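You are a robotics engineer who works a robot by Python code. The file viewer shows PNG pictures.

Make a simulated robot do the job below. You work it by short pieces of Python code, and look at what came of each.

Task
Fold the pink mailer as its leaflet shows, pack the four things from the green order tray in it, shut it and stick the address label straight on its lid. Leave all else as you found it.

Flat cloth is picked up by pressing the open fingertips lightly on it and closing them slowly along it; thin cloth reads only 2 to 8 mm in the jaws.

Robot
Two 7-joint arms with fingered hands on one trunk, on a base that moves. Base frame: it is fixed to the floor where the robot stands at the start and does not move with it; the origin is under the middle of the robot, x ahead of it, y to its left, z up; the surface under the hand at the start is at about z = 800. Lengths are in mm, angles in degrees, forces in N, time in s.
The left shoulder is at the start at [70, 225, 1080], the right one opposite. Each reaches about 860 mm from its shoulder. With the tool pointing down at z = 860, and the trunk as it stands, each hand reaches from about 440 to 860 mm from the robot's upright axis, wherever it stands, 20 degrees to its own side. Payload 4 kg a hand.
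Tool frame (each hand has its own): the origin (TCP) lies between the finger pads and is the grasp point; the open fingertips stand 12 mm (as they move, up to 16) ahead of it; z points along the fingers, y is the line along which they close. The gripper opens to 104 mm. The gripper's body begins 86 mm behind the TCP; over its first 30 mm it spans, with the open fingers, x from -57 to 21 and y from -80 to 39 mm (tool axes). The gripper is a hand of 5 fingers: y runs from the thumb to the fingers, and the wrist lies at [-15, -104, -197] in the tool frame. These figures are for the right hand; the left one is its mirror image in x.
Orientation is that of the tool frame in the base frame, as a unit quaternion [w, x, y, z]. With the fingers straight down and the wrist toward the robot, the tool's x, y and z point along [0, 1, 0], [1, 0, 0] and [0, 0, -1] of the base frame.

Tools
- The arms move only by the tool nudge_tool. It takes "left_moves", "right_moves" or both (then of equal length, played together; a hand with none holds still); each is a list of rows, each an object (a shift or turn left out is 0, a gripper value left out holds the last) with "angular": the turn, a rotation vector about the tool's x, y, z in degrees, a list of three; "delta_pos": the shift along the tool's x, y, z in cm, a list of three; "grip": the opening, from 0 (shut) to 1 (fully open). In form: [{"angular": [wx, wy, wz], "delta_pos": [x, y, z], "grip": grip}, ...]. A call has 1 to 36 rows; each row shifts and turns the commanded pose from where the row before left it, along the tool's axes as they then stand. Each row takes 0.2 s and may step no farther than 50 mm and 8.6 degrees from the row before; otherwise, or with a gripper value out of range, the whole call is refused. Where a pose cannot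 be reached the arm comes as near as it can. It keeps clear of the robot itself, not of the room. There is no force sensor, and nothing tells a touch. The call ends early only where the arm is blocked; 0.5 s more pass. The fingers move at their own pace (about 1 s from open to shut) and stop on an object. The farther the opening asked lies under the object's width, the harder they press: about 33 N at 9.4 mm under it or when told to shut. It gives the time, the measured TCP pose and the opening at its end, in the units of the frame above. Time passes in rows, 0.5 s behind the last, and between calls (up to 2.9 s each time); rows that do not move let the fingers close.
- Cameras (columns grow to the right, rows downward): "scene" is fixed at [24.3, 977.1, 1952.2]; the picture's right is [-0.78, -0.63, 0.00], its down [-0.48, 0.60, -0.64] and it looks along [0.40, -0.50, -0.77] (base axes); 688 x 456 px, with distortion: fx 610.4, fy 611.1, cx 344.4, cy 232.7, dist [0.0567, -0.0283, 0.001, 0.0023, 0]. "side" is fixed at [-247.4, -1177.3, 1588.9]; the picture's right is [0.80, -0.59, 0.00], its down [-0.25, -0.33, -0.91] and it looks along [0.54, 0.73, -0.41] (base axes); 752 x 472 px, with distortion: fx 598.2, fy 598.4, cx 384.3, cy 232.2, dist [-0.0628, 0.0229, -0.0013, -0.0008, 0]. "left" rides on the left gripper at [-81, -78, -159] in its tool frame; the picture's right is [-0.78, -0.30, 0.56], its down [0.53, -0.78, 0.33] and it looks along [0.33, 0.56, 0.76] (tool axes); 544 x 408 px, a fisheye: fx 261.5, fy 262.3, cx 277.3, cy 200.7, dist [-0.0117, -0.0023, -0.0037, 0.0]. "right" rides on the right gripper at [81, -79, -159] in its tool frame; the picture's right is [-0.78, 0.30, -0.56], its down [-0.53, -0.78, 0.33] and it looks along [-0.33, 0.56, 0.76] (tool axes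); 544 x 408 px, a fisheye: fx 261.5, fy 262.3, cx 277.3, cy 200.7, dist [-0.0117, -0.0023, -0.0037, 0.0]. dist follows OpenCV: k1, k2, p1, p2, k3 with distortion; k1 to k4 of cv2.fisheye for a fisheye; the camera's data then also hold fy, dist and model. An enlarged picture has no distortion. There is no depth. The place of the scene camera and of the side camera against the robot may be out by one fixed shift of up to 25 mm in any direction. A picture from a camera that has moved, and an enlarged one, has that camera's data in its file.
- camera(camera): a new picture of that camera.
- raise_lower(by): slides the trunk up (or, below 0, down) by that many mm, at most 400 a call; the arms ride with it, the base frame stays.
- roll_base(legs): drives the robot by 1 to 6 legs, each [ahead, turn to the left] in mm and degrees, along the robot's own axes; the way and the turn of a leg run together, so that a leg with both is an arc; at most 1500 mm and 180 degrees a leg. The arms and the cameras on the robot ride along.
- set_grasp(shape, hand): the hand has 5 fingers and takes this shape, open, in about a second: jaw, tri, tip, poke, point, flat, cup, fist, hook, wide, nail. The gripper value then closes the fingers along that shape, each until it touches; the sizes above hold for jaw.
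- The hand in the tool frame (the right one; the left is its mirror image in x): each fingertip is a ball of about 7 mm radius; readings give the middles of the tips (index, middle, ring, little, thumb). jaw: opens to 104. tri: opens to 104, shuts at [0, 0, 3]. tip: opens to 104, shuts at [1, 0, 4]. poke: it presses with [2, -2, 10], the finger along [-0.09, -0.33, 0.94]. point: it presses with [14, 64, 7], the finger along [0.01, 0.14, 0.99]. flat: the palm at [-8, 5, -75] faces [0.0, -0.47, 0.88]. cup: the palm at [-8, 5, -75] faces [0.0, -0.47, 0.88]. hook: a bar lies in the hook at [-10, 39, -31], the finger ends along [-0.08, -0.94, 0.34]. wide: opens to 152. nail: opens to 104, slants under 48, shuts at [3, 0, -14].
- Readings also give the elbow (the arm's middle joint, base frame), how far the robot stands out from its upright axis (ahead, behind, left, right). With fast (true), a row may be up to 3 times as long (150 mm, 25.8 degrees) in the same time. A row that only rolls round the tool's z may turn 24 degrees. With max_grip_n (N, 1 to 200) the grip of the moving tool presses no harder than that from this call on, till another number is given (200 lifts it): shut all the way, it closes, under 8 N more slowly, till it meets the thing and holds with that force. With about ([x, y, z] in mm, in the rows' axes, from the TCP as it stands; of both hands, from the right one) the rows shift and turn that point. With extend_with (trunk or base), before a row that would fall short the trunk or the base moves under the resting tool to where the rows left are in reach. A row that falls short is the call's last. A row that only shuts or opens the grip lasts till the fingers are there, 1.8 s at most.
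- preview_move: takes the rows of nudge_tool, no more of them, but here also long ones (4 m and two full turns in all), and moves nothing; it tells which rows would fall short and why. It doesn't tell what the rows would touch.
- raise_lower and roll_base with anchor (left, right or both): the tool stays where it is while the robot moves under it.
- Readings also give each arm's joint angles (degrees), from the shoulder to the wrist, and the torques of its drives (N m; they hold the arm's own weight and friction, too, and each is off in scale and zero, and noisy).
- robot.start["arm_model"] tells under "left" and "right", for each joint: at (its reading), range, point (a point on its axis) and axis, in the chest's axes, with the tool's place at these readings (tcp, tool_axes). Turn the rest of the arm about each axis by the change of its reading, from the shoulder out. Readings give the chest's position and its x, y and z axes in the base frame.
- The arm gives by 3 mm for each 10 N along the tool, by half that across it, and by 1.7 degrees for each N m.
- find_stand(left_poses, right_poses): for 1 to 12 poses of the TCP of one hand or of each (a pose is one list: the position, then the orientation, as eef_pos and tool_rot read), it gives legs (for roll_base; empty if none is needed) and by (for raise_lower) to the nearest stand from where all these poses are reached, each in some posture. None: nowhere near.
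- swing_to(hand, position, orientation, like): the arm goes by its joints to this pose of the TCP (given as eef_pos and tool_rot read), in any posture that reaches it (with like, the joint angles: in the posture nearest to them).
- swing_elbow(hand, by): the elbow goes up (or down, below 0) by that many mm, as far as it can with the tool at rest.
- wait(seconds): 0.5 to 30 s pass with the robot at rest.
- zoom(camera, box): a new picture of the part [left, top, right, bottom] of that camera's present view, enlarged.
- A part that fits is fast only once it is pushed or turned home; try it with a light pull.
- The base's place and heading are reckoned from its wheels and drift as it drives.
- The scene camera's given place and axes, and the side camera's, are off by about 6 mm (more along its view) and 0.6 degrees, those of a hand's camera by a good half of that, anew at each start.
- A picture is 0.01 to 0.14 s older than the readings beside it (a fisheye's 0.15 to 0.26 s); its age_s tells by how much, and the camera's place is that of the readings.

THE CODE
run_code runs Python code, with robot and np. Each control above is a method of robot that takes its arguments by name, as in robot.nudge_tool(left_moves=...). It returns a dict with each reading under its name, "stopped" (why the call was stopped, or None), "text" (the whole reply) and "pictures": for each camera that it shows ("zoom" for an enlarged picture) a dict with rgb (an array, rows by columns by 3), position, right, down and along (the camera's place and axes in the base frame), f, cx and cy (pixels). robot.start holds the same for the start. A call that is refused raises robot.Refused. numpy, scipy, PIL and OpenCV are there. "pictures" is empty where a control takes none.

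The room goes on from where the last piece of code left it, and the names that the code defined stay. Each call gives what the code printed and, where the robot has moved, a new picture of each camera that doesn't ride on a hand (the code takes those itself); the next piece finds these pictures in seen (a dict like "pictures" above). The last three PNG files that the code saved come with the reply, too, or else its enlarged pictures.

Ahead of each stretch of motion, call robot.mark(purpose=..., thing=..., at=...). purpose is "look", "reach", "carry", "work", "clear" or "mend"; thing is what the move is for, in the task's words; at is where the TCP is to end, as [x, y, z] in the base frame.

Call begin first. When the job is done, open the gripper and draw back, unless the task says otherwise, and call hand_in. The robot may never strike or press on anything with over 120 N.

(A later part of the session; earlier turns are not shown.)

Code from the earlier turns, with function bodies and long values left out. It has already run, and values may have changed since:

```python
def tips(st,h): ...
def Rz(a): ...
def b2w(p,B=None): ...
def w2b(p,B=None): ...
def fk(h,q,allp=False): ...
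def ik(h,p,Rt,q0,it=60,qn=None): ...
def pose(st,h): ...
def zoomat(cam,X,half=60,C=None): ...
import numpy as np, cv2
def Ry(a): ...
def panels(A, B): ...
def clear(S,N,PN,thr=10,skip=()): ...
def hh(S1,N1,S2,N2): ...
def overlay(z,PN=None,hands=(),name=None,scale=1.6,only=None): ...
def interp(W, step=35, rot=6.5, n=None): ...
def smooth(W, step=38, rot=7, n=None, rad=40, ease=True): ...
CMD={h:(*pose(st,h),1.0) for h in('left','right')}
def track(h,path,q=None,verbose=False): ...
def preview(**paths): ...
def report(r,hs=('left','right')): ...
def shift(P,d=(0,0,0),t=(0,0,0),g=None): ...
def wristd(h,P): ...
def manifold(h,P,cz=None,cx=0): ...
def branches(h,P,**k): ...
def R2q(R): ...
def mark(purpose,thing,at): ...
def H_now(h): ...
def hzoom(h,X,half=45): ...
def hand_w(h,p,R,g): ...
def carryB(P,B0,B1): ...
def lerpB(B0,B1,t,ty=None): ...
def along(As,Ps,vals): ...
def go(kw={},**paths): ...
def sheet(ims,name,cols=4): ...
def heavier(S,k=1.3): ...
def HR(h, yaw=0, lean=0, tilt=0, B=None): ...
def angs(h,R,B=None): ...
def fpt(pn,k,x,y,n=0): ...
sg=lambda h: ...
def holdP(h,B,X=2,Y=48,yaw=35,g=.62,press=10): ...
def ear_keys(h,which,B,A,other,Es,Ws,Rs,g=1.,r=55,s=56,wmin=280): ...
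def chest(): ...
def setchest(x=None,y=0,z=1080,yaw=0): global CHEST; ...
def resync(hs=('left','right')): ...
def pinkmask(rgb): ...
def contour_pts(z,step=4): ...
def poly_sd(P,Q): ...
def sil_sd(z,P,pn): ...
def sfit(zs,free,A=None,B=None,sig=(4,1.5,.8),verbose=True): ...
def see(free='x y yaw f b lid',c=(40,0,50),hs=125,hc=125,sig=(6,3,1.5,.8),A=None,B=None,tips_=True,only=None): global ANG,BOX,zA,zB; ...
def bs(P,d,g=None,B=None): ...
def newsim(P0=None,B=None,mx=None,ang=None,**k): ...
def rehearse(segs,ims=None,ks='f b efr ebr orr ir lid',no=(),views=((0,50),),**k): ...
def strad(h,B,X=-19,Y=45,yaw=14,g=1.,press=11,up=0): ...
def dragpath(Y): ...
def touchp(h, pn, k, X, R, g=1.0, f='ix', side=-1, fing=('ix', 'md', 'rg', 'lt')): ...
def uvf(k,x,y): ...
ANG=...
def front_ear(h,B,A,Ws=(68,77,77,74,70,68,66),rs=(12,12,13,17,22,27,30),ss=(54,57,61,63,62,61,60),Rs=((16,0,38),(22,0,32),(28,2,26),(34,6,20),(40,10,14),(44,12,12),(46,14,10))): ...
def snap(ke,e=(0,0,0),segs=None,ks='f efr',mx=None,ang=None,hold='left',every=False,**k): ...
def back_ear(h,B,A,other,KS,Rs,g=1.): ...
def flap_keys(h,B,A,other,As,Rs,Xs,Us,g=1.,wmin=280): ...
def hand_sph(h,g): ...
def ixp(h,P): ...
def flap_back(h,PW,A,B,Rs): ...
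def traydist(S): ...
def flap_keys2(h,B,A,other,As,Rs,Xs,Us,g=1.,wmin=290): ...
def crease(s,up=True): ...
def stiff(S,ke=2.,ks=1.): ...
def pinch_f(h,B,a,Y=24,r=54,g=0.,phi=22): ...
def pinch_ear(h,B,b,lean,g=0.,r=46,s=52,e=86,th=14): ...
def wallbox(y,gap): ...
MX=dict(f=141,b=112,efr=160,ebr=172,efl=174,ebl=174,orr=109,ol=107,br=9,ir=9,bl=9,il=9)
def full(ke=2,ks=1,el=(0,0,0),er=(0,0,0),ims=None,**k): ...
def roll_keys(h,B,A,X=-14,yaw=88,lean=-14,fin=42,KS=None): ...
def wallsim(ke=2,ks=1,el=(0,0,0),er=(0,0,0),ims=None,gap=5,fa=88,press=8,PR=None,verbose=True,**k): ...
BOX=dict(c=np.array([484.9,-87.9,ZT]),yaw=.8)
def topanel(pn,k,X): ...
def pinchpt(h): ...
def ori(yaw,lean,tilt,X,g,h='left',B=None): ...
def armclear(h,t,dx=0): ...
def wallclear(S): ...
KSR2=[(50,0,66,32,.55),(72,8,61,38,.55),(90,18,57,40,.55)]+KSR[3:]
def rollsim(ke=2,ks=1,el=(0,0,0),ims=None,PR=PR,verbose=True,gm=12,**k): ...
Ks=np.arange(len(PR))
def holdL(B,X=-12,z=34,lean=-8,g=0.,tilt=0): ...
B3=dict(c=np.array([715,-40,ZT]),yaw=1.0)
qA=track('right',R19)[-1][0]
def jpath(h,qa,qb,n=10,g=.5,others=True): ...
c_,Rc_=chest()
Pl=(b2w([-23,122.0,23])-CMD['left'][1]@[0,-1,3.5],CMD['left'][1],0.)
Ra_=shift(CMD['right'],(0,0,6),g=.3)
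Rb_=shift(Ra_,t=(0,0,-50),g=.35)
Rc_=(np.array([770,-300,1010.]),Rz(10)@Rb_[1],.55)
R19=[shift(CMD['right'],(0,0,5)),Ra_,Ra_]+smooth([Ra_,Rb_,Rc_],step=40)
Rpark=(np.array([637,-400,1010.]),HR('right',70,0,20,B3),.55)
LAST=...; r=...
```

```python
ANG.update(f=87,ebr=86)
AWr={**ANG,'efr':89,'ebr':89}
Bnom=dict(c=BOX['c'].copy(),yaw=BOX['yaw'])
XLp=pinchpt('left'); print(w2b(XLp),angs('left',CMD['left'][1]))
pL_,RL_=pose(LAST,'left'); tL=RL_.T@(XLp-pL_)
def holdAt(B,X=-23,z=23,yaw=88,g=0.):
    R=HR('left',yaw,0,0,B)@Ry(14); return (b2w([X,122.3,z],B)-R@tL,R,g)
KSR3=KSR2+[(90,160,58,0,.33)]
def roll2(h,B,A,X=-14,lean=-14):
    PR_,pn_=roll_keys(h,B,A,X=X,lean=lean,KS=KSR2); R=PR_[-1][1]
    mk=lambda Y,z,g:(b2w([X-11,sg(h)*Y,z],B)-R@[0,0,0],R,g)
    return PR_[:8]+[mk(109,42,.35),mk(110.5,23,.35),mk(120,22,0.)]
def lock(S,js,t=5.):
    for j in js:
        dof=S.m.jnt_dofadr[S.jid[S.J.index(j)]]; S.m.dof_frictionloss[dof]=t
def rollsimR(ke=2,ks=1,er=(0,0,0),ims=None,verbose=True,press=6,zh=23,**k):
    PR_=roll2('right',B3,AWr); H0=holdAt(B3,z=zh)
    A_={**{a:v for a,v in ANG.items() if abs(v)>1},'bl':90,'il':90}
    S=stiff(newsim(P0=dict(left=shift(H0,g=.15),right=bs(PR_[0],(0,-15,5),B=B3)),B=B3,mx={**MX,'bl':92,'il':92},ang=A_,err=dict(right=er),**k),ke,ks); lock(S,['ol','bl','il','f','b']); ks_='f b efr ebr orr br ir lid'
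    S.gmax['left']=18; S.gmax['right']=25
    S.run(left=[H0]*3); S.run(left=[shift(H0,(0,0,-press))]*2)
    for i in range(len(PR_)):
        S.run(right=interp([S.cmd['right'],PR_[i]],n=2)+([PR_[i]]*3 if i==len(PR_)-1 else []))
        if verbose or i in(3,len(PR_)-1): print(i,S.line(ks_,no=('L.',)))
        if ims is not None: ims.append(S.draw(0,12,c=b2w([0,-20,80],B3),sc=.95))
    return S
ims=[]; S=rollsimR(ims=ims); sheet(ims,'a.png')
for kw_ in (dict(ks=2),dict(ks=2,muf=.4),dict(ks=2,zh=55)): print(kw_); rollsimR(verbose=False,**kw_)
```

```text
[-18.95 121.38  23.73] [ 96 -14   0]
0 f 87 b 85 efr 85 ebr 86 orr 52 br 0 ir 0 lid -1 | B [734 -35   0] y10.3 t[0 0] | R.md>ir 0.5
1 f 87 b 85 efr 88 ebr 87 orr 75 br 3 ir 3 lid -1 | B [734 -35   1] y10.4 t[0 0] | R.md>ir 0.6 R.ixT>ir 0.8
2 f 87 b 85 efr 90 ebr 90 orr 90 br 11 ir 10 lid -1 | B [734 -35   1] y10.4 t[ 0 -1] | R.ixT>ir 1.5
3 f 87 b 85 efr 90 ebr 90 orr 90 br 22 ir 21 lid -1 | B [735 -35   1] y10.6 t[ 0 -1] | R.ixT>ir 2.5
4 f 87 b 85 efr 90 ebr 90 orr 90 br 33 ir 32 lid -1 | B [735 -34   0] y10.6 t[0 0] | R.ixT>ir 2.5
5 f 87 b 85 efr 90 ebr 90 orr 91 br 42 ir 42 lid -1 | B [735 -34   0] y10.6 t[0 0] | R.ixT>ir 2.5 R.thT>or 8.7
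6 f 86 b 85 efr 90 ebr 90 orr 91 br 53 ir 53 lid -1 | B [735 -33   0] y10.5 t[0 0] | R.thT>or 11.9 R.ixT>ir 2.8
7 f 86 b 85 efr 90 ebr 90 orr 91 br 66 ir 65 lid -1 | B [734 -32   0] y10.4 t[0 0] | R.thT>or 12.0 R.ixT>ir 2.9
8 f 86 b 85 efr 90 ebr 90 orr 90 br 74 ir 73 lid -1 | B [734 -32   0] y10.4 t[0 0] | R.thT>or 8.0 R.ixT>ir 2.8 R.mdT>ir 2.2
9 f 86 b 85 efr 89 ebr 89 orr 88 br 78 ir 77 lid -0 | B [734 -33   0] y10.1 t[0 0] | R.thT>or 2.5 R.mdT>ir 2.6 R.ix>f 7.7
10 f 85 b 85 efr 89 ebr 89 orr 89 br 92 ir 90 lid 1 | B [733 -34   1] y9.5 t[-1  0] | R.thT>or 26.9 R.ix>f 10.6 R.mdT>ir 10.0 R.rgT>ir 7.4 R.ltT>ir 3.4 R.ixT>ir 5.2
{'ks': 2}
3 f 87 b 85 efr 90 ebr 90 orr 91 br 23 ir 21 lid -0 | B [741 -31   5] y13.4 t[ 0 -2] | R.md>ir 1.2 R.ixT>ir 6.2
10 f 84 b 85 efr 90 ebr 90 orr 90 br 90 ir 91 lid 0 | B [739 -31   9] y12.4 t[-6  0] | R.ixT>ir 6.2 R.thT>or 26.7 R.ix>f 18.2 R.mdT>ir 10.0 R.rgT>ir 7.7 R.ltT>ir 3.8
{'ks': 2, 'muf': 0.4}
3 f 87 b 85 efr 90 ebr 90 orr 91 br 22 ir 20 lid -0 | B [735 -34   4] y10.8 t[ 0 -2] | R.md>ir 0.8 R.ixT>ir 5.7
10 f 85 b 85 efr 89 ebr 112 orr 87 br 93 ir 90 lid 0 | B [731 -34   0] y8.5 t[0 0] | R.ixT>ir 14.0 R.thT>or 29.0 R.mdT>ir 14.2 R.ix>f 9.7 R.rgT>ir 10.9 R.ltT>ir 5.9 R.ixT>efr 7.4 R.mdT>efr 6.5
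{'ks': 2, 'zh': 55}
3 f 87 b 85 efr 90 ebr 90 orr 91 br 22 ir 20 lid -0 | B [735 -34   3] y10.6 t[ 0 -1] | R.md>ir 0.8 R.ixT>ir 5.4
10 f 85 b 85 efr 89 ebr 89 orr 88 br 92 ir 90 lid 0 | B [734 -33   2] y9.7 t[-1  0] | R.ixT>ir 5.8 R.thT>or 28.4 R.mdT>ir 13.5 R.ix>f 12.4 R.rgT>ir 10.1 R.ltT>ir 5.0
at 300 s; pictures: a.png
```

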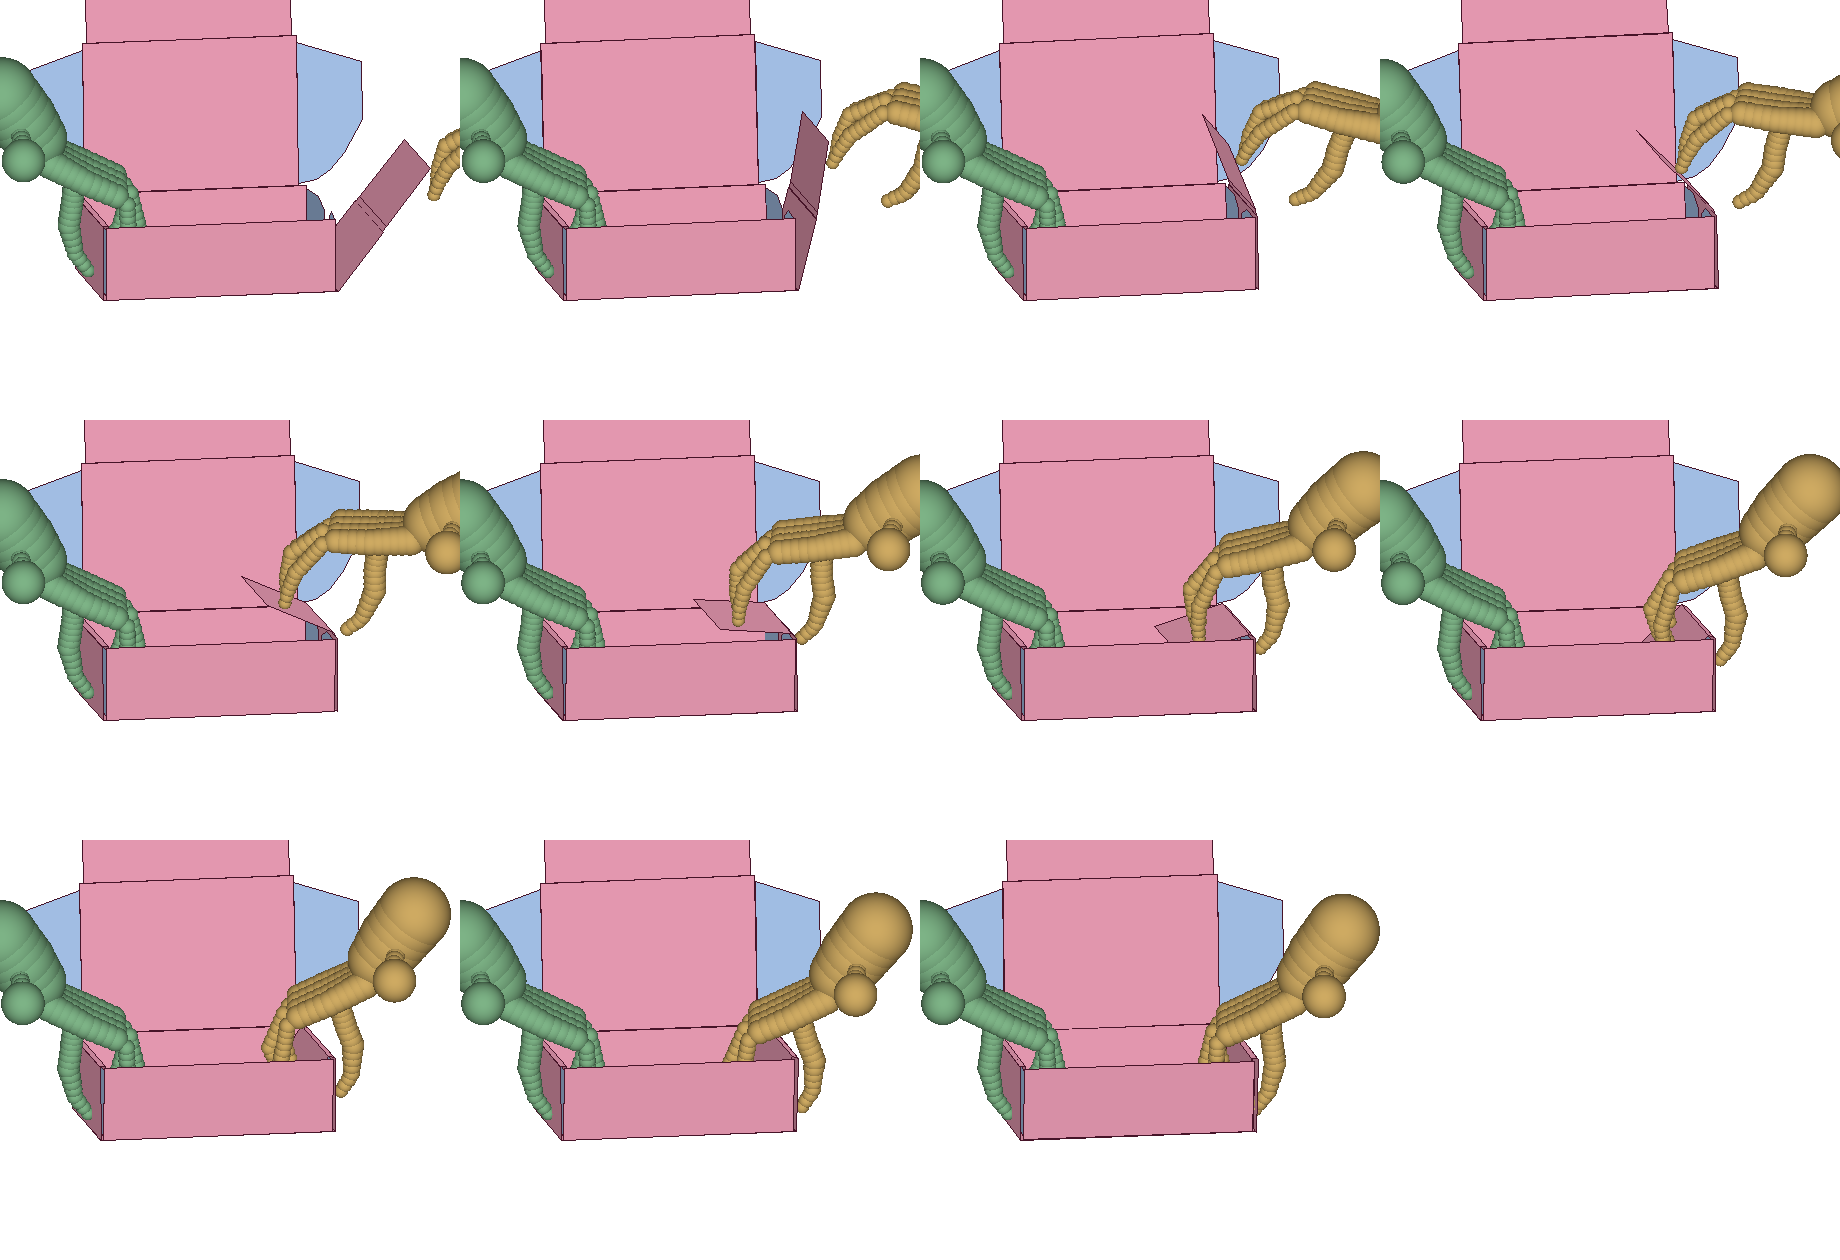

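```python
ts=np.linspace(0,1,10)[1:]; ts=ts*ts*(3-2*ts)
Bs_=[lerpB(BOX,B3,t) for t in ts]
L20=[carryB(CMD['left'],BOX,B_) for B_ in Bs_]; L20+= [shift(L20[-1],(0,0,-5))]
PRr=roll2('right',B3,AWr); Rw=bs(PRr[0],(0,-32,10),B=B3)
R20=smooth([CMD['right'],bs(Rw,(-25,-35,70),B=B3),Rw],n=9)+[Rw]
R20=[CMD['right']]+R20[:-1]
for PL_,PR_,B_,tl_,tr_ in zip(L20,R20,Bs_+[B3],track('left',L20),track('right',R20)):
    pn=panels(ANG,B_); S,N=hand_w('right',*PR_); SL_,NL_=hand_w('left',*PL_)
    print(PR_[0].round(),clear(S,N,pn,25),traydist(SL_),tl_[0].round(),tl_[3].round(),armclear('left',tl_),tr_[0].round(),tr_[3].round())
rp=preview(left=L20,right=R20)
```

```text
[ 637. -400. 1010.] [] 192 [ 76.   7. -74.  57.  86. -58. -47.] [ 563.  241. 1007.] {'leaf': 189, 'wall': 216, 'tray': 125, 'disp': 191, 'tab': 149} [ 48.  77. -25.  86. 131. -87. -60.] [ 310. -547. 1040.]
[ 640. -397. 1006.] [] 180 [ 75.  11. -74.  63.  85. -58. -46.] [ 560.  264. 1002.] {'leaf': 174, 'wall': 227, 'tray': 122, 'disp': 169, 'tab': 145} [ 46.  76. -23.  85. 132. -87. -62.] [ 313. -545. 1033.]
[ 647. -392.  997.] [] 162 [ 74.  16. -74.  71.  85. -59. -44.] [554. 295. 997.] {'leaf': 160, 'wall': 242, 'tray': 120, 'disp': 141, 'tab': 139} [ 43.  74. -19.  84. 132. -87. -66.] [ 318. -542. 1020.]
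[ 654. -386.  988.] [] 144 [ 73.  22. -73.  79.  85. -59. -43.] [543. 328. 993.] {'leaf': 152, 'wall': 261, 'tray': 119, 'disp': 113, 'tab': 135} [ 40.  71. -16.  83. 132. -88. -70.] [ 326. -536. 1004.]
[ 661. -380.  979.] [] 120 [ 71.  28. -72.  87.  86. -60. -43.] [529. 360. 989.] {'leaf': 147, 'wall': 280, 'tray': 120, 'disp': 89, 'tab': 131} [ 38.  67. -13.  81. 131. -89. -74.] [ 335. -528.  987.]
[ 671. -370.  961.] [] 96 [ 70.  33. -72.  93.  87. -60. -43.] [513. 389. 988.] {'leaf': 146, 'wall': 298, 'tray': 123, 'disp': 71, 'tab': 130} [ 36.  63. -11.  80. 129. -90. -78.] [ 345. -518.  967.]
[ 679. -360.  941.] [] 76 [ 69.  38. -71.  98.  88. -61. -44.] [497. 411. 987.] {'leaf': 147, 'wall': 314, 'tray': 126, 'disp': 62, 'tab': 129} [ 35.  60. -10.  79. 127. -90. -80.] [ 351. -510.  952.]
[ 686. -349.  920.] [] 62 [ 68.  41. -70. 102.  89. -61. -45.] [486. 426. 987.] {'leaf': 148, 'wall': 325, 'tray': 129, 'disp': 58, 'tab': 129} [ 34.  57. -10.  79. 125. -89. -82.] [ 355. -502.  939.]
[ 691. -342.  906.] [] 57 [ 67.  42. -70. 103.  89. -61. -46.] [481. 432. 987.] {'leaf': 149, 'wall': 328, 'tray': 130, 'disp': 57, 'tab': 129} [ 33.  55. -10.  79. 123. -88. -83.] [ 359. -496.  930.]
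[ 693. -339.  900.] [] 55 [ 67.  42. -70. 103.  89. -61. -46.] [480. 431. 984.] {'leaf': 148, 'wall': 328, 'tray': 126, 'disp': 54, 'tab': 126} [ 33.  54. -10.  78. 122. -88. -83.] [ 360. -493.  926.]
every row is in reach
at 300 s; pictures: scene, side
```

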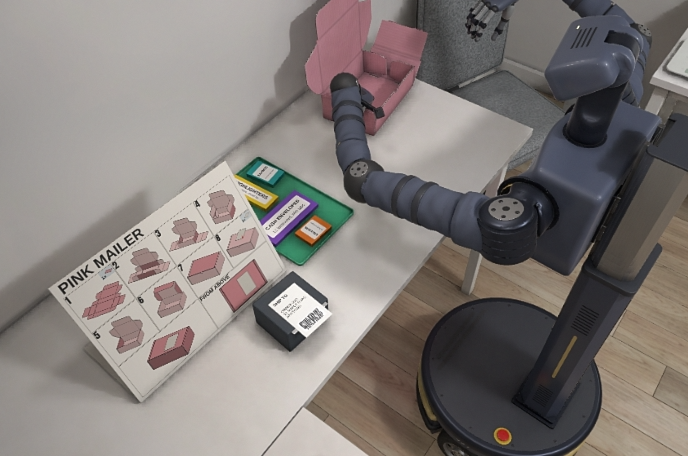

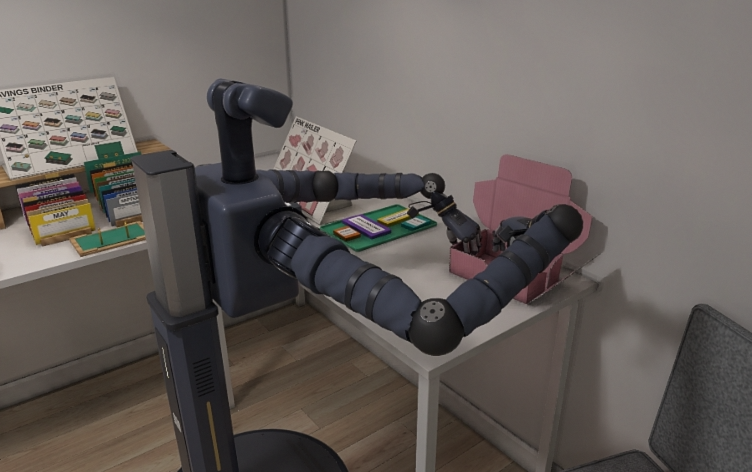

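```python
mark('carry','pink mailer',L20[-1][0])
r=go(left=L20,right=R20)
see('x y yaw b lid orr',c=(0,-30,110),hs=150,hc=160,B=B3)
print(w2b(pinchpt('left')))
```

```text
t 302.2 rows 10 chest [169.4, -0.4, 1081.8]
left at [691.9  77.9 826.7] err [-0.1 -0.4  3.7] rot err [-0.1  0.1  0.1] open 4.6 q [ 68.  42. -71. 102.  89. -60. -46.] elbow [481. 432. 991.]
right at [ 693.9 -340.7  899.7] err [ 0.4 -2.   0.1] rot err [-0.2  0.   0.2] open 56.2 q [ 39.  63. -28.  78. 134. -81. -90.] elbow [ 349. -515.  969.]
{'x': 714.8, 'y': -40.7, 'yaw': 1.6, 'b': 84.6, 'lid': 0.6, 'orr': 50.2} inl 0.51 outside 77
[-17.41 120.91  22.18]
at 302 s; pictures: scene, side, a.png, b.png
```

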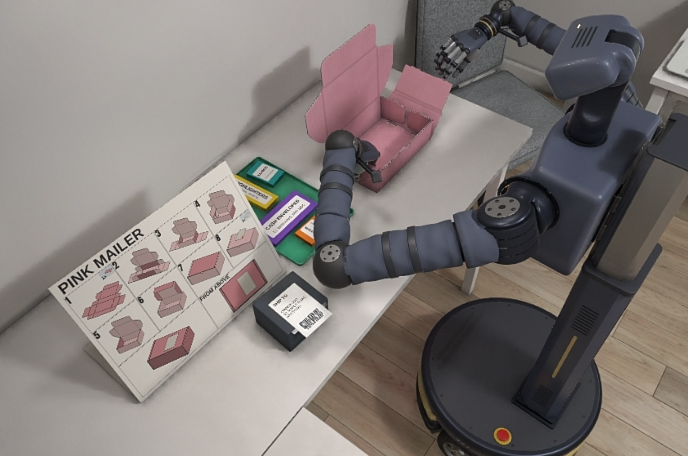

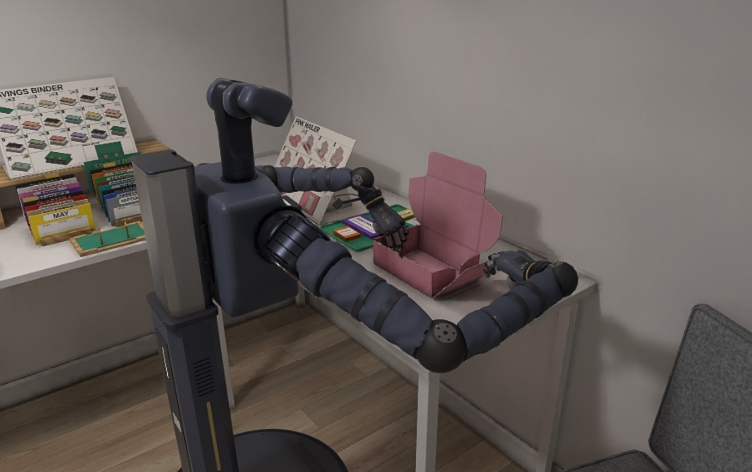

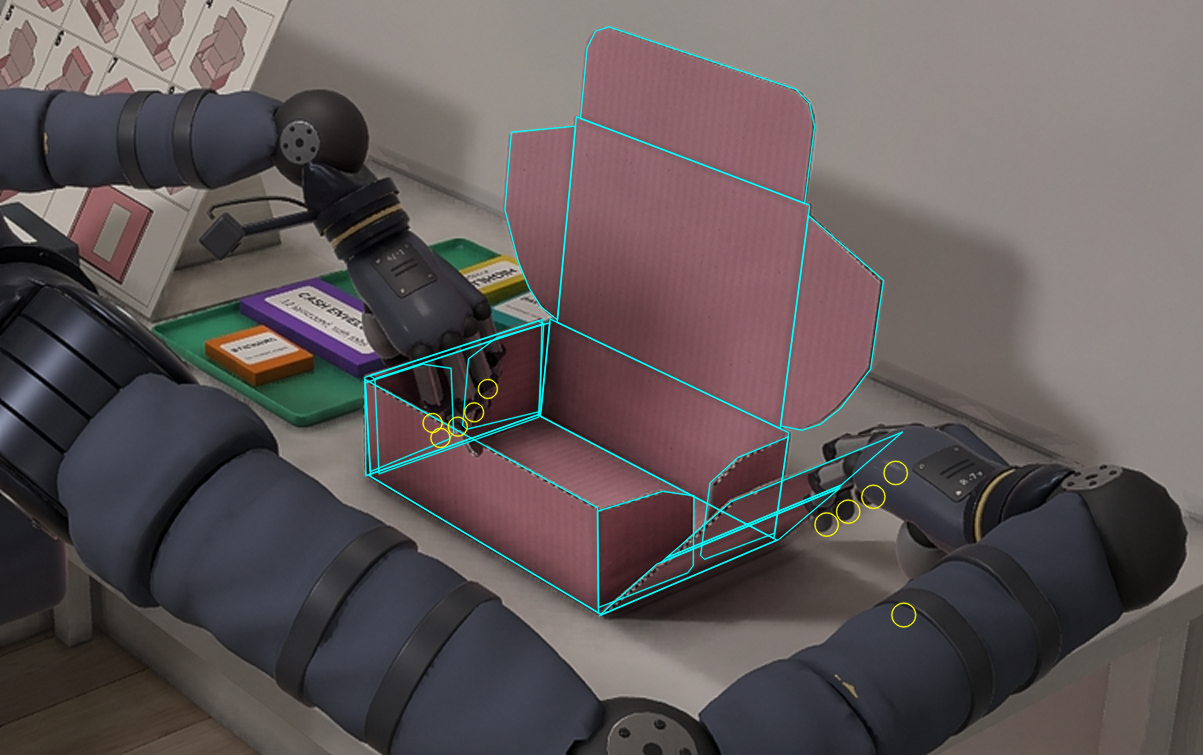

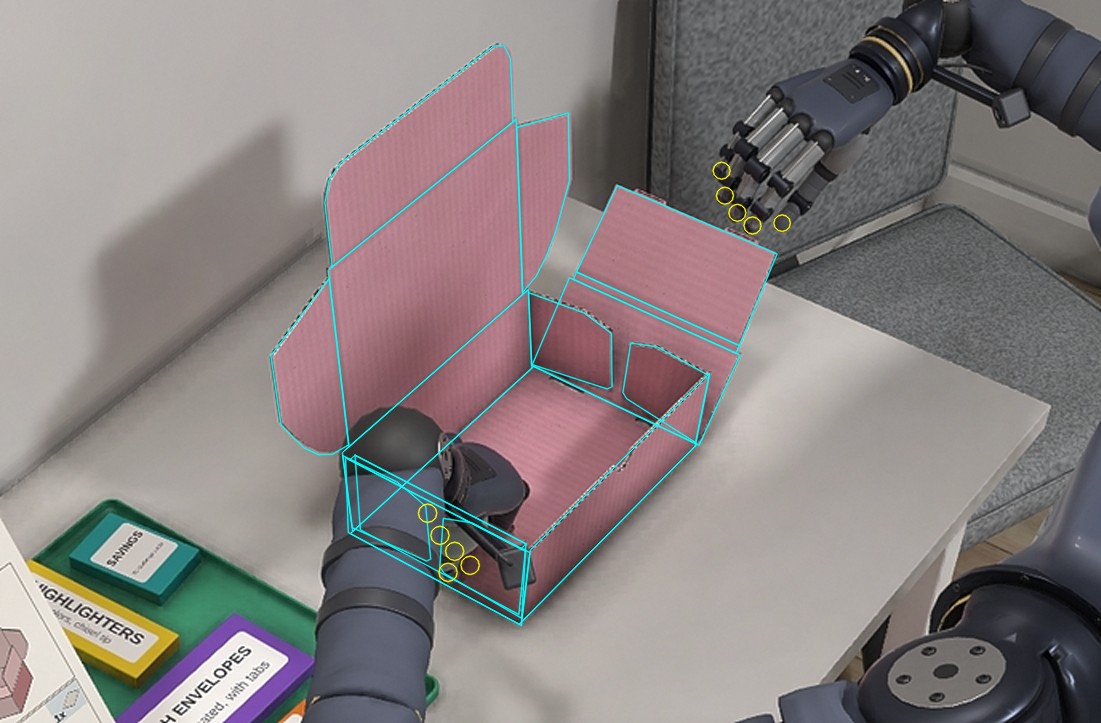

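```python
AWr={**ANG,'efr':89,'ebr':89}
PRr=roll2('right',BOX,AWr,X=-10)
R21=[PRr[0]]+along(Ks[:9],PRr[:9],[.4,.8,1.2,1.6,2,2.5,3,3.5,4])
rp=preview(right=R21+PRr[5:])
mark('work','right side wall of the pink mailer',R21[-1][0])
r=go(right=R21,kw=dict(max_grip_n=28))
ANG.update(orr=90,ir=66,efr=90,ebr=90)
see('x y yaw b lid',c=(0,-30,90),hs=130,hc=130)
z=hzoom('right',b2w([-30,-110,70]),120); overlay(z,None,[],'c.png')
```

```text
every row is in reach
t 304.7 rows 10 chest [170.0, 0.0, 1080.1]
left at [691.7  78.1 826.6] err [-0.3 -0.2  3.6] rot err [0.  0.1 0. ] open 4.6 q [ 69.  43. -72. 102.  90. -59. -46.] elbow [484. 434. 995.]
right at [ 694.7 -152.7  905.4] err [-0.4 -1.5 -0.4] rot err [-0.4 -0.2  0.2] open 57.9 q [ 49.  54. -43. 102. 115. -58. -64.] elbow [ 401. -486.  957.]
{'x': 713.8, 'y': -40.1, 'yaw': 1.3, 'b': 84.4, 'lid': 0.8} inl 0.37 outside 75
at 305 s; pictures: scene, side, a.png, b.png, c.png
```

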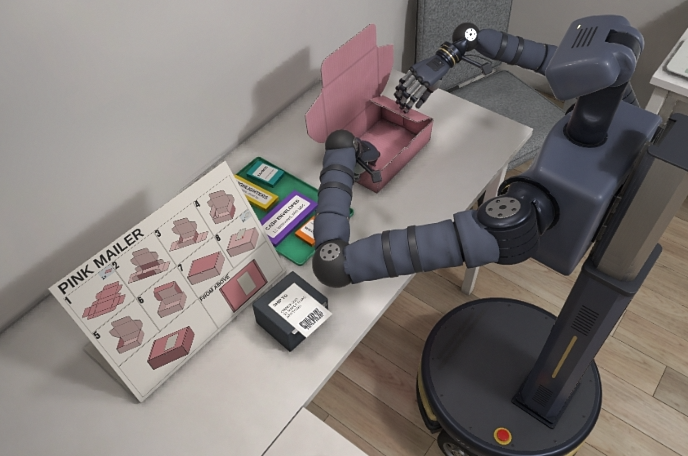

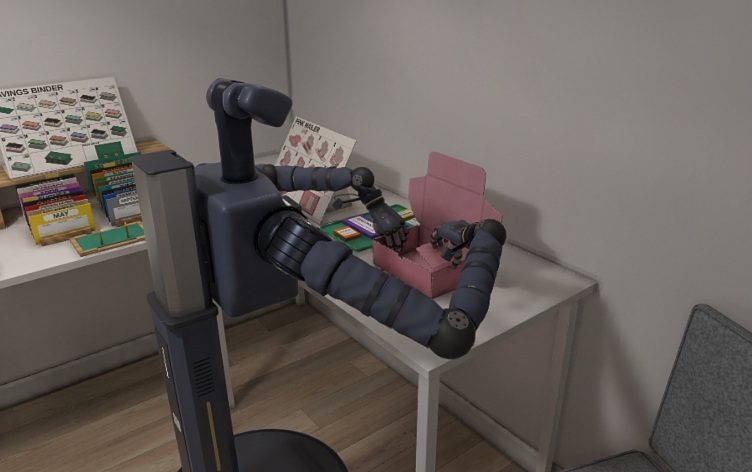

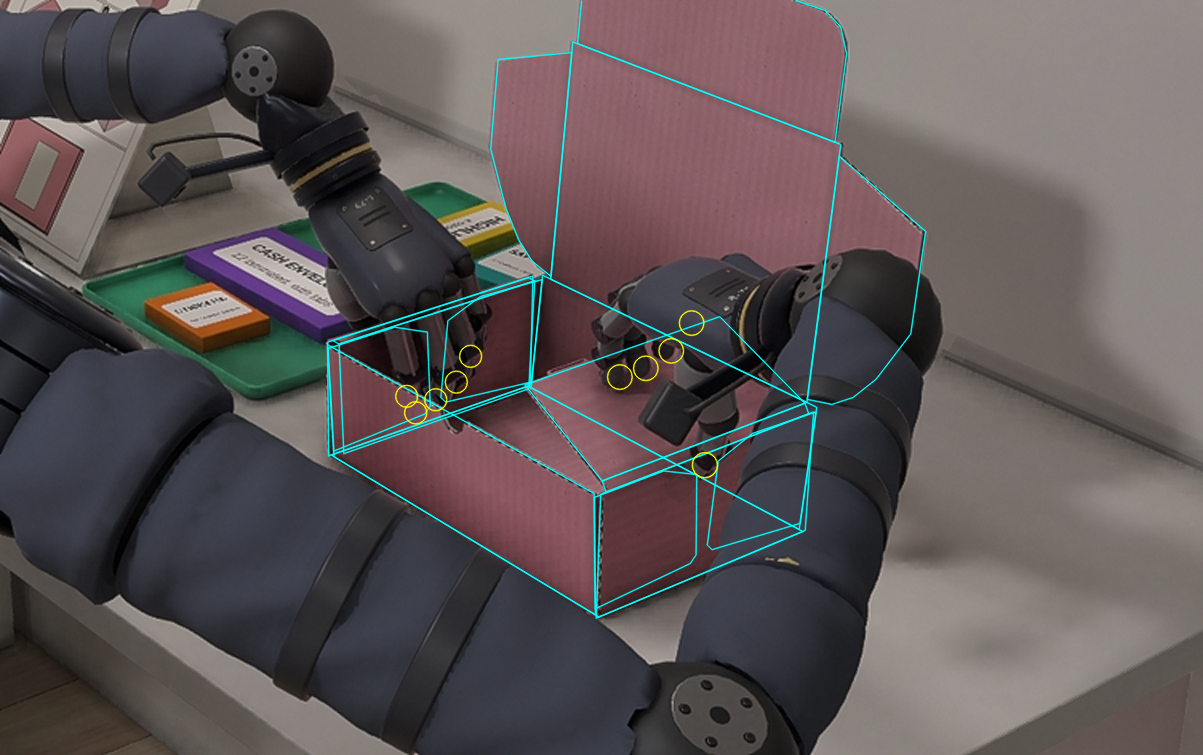

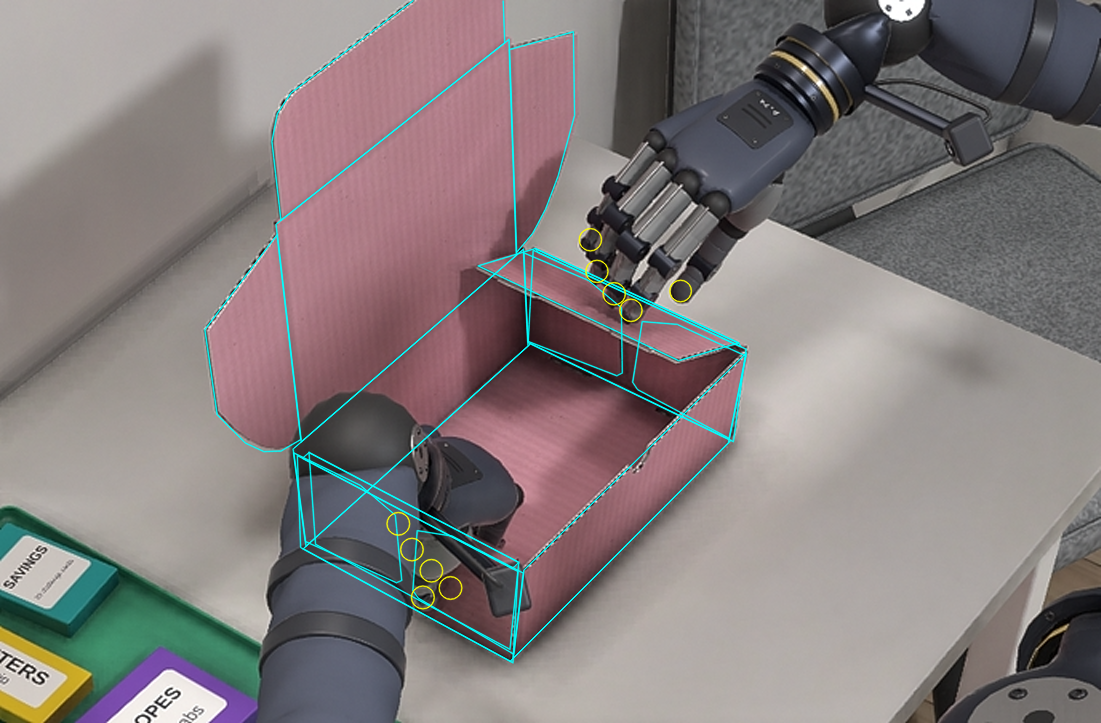

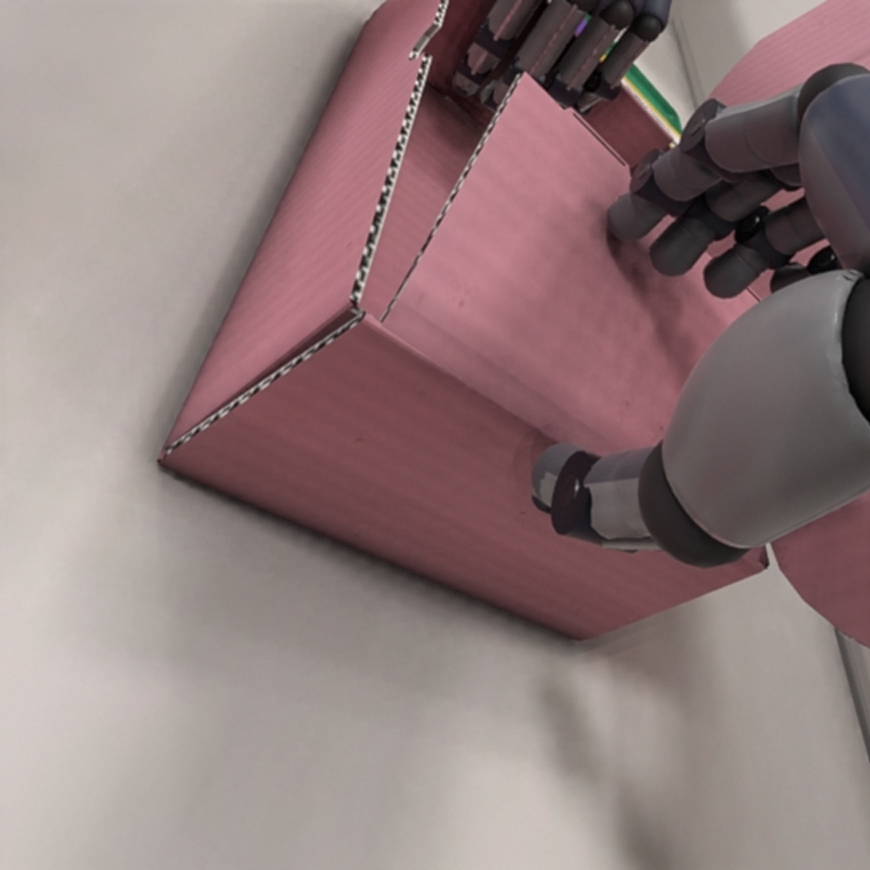

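```python
PRr=roll2('right',BOX,AWr,X=-10)
PRr=[bs(P,(0,-2,0)) if 5<=i<=7 else P for i,P in enumerate(PRr)]
R22=along(np.arange(10),PRr[:10],[4.5,5,5.5,6,6.5,7,7.5,8,8.5,9])+interp([PRr[9],PRr[10]],n=3)+[PRr[10]]*2
for P in R22: print(w2b(P[0]).round(),round(P[2],2),end=' | ')
mark('work','right inner wall of the pink mailer',R22[-1][0])
r=go(right=R22)
ANG.update(ir=180)
print(w2b(tips(LAST,'right')))
see('x y yaw b lid',c=(0,-30,90),hs=130,hc=130)
z=zoomat('scene',b2w([0,-118,30]),45); overlay(z,None,[],'c.png')
```

```text
[ -23. -105.   96.] 0.54 | [ -23. -103.   87.] 0.52 | [ -23. -102.   79.] 0.49 | [ -23. -102.   70.] 0.47 | [ -23. -104.   63.] 0.42 | [ -23. -107.   55.] 0.38 | [ -22. -109.   49.] 0.36 | [ -21. -109.   42.] 0.35 | [ -21. -109.   34.] 0.35 | [ -21. -110.   23.] 0.35 | [ -21. -114.   23.] 0.23 | [ -21. -117.   22.] 0.12 | [ -21. -120.   22.] 0.0 | [ -21. -120.   22.] 0.0 | [ -21. -120.   22.] 0.0 | t 308.2 rows 15 chest [169.9, 0.5, 1080.3]
left at [692.7  79.9 825.9] err [0.7 1.6 2.9] rot err [0.1 0.1 0.1] open 5.1 q [ 69.  43. -72. 102.  90. -59. -46.] elbow [479. 433. 993.]
right at [ 696.2 -160.7  824.5] err [ 0.6 -0.1  1.1] rot err [-0.3 -0.2  0.2] open 24.6 q [ 57.  50. -57. 104.  89. -66. -51.] elbow [ 434. -468.  970.]
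[[ -25.   -102.52   18.7 ]
 [  -7.94 -103.54   22.53]
 [   6.43 -103.25   29.78]
 [  18.22 -103.05   45.56]
 [ -18.91 -134.41   23.03]]
{'x': 714.0, 'y': -38.3, 'yaw': 1.1, 'b': 84.8, 'lid': 0.4} inl 0.35 outside 69
at 309 s; pictures: scene, side, a.png, b.png, c.png
```

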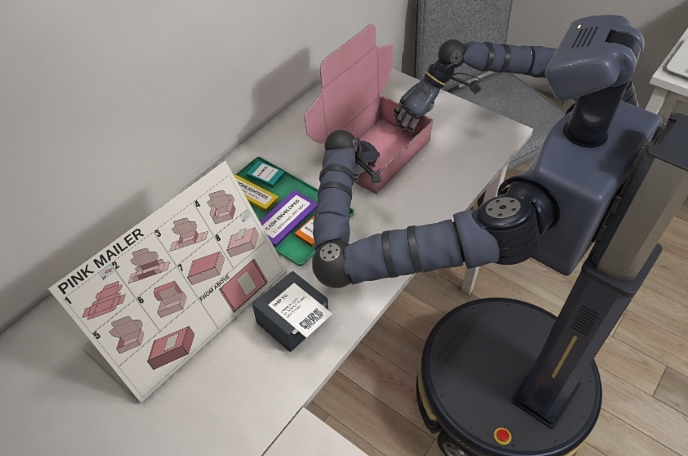

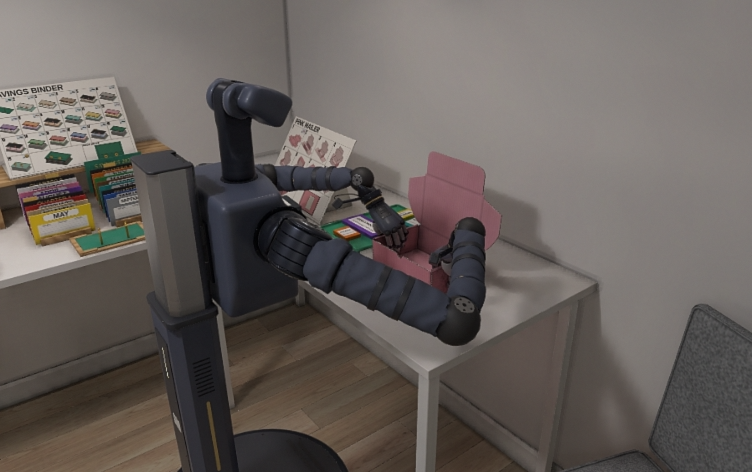

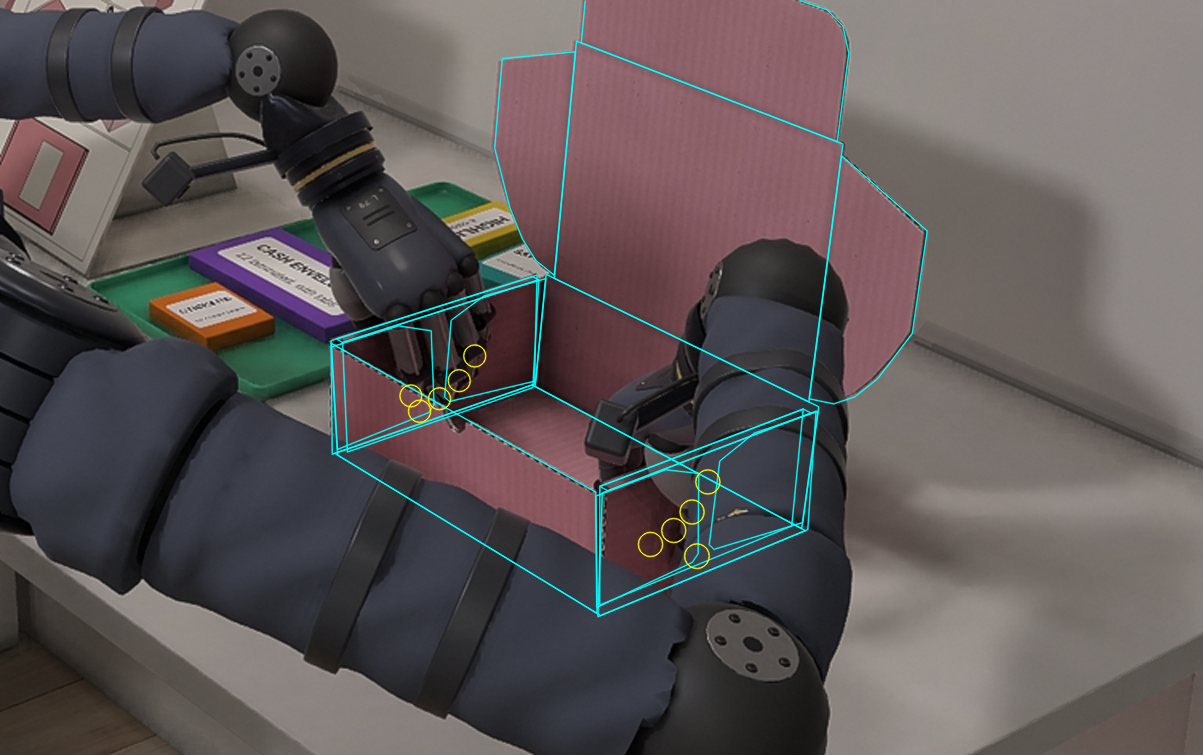

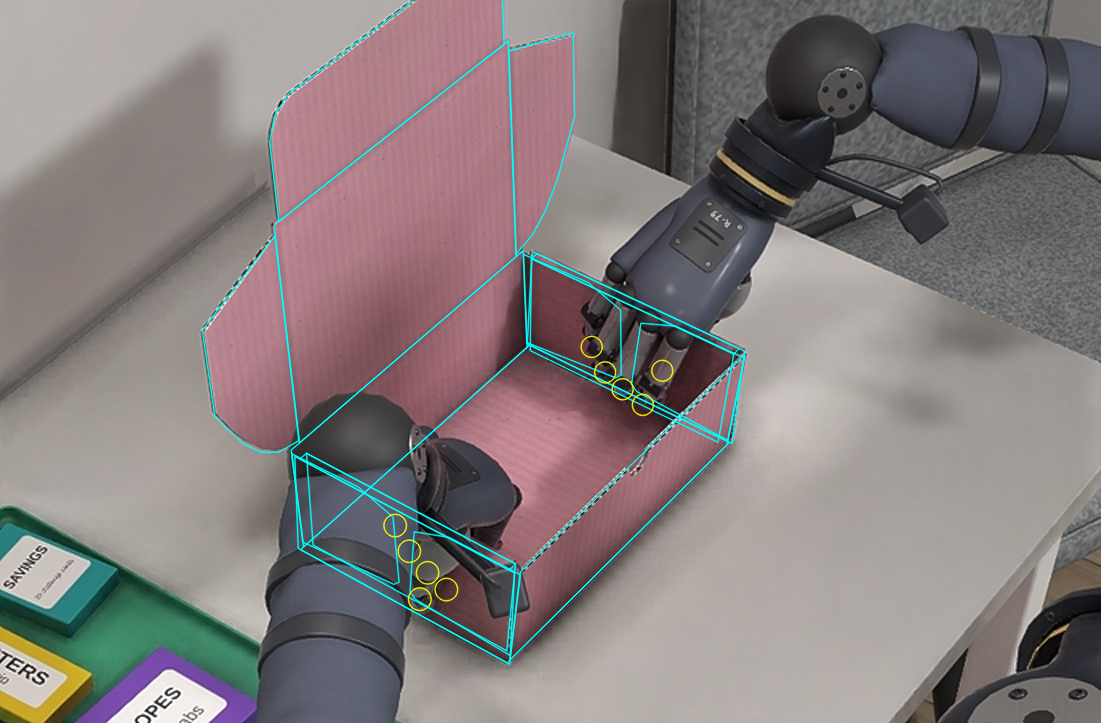

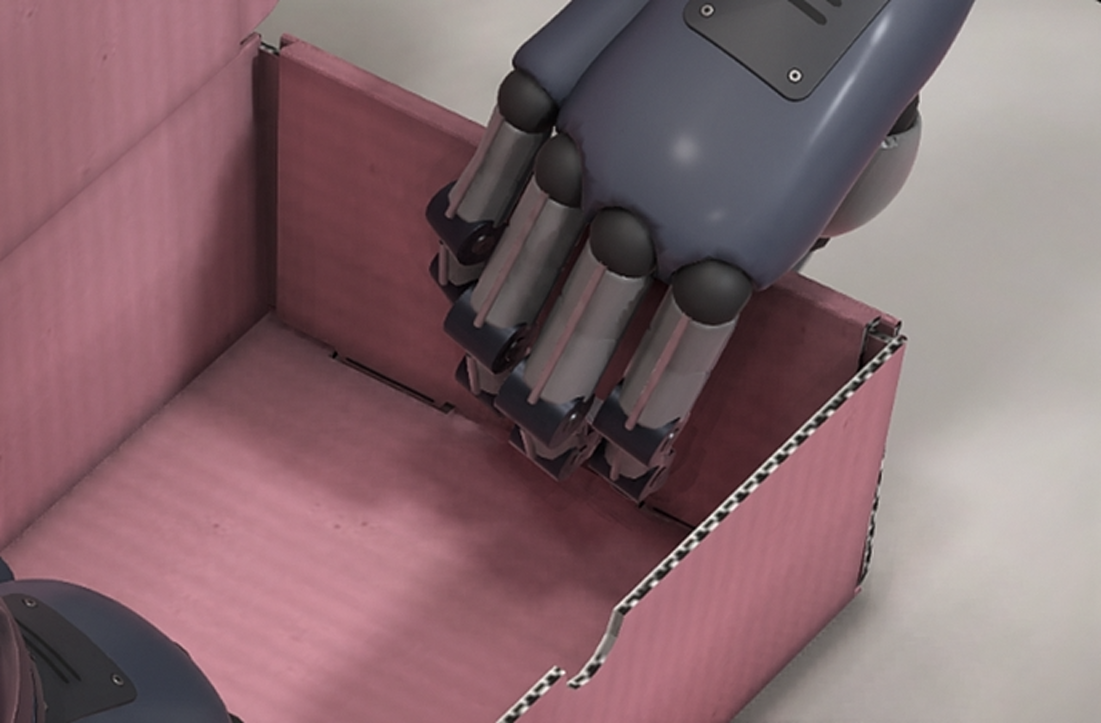

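```python
r=robot.wait(seconds=0.5); LAST=r; report(r)
print(w2b(tips(LAST,'right')))
z=zoomat('scene',b2w([30,-118,10]),25); overlay(z,None,[],'a.png')
z=hzoom('left',b2w([0,-118,20]),50); overlay(z,None,[],'b.png')
```

```text
left at [692.7  80.2 825.9] err [0.7 1.9 2.9] rot err [0.2 0.1 0.3] open 5.1 q [ 69.  43. -72. 102.  90. -59. -46.] elbow [480. 434. 992.]
right at [ 693.8 -164.2  824.1] err [-1.8 -3.6  0.7] rot err [-0.5 -0.1  0.2] open 11.2 q [ 57.  50. -57. 104.  89. -66. -51.] elbow [ 432. -469.  967.]
[[ -27.63 -114.83   18.98]
 [ -10.91 -114.26   22.25]
 [   3.13 -114.08   29.6 ]
 [  16.23 -114.91   45.08]
 [ -20.91 -132.99   23.23]]
at 310 s; pictures: scene, side, a.png, b.png
```

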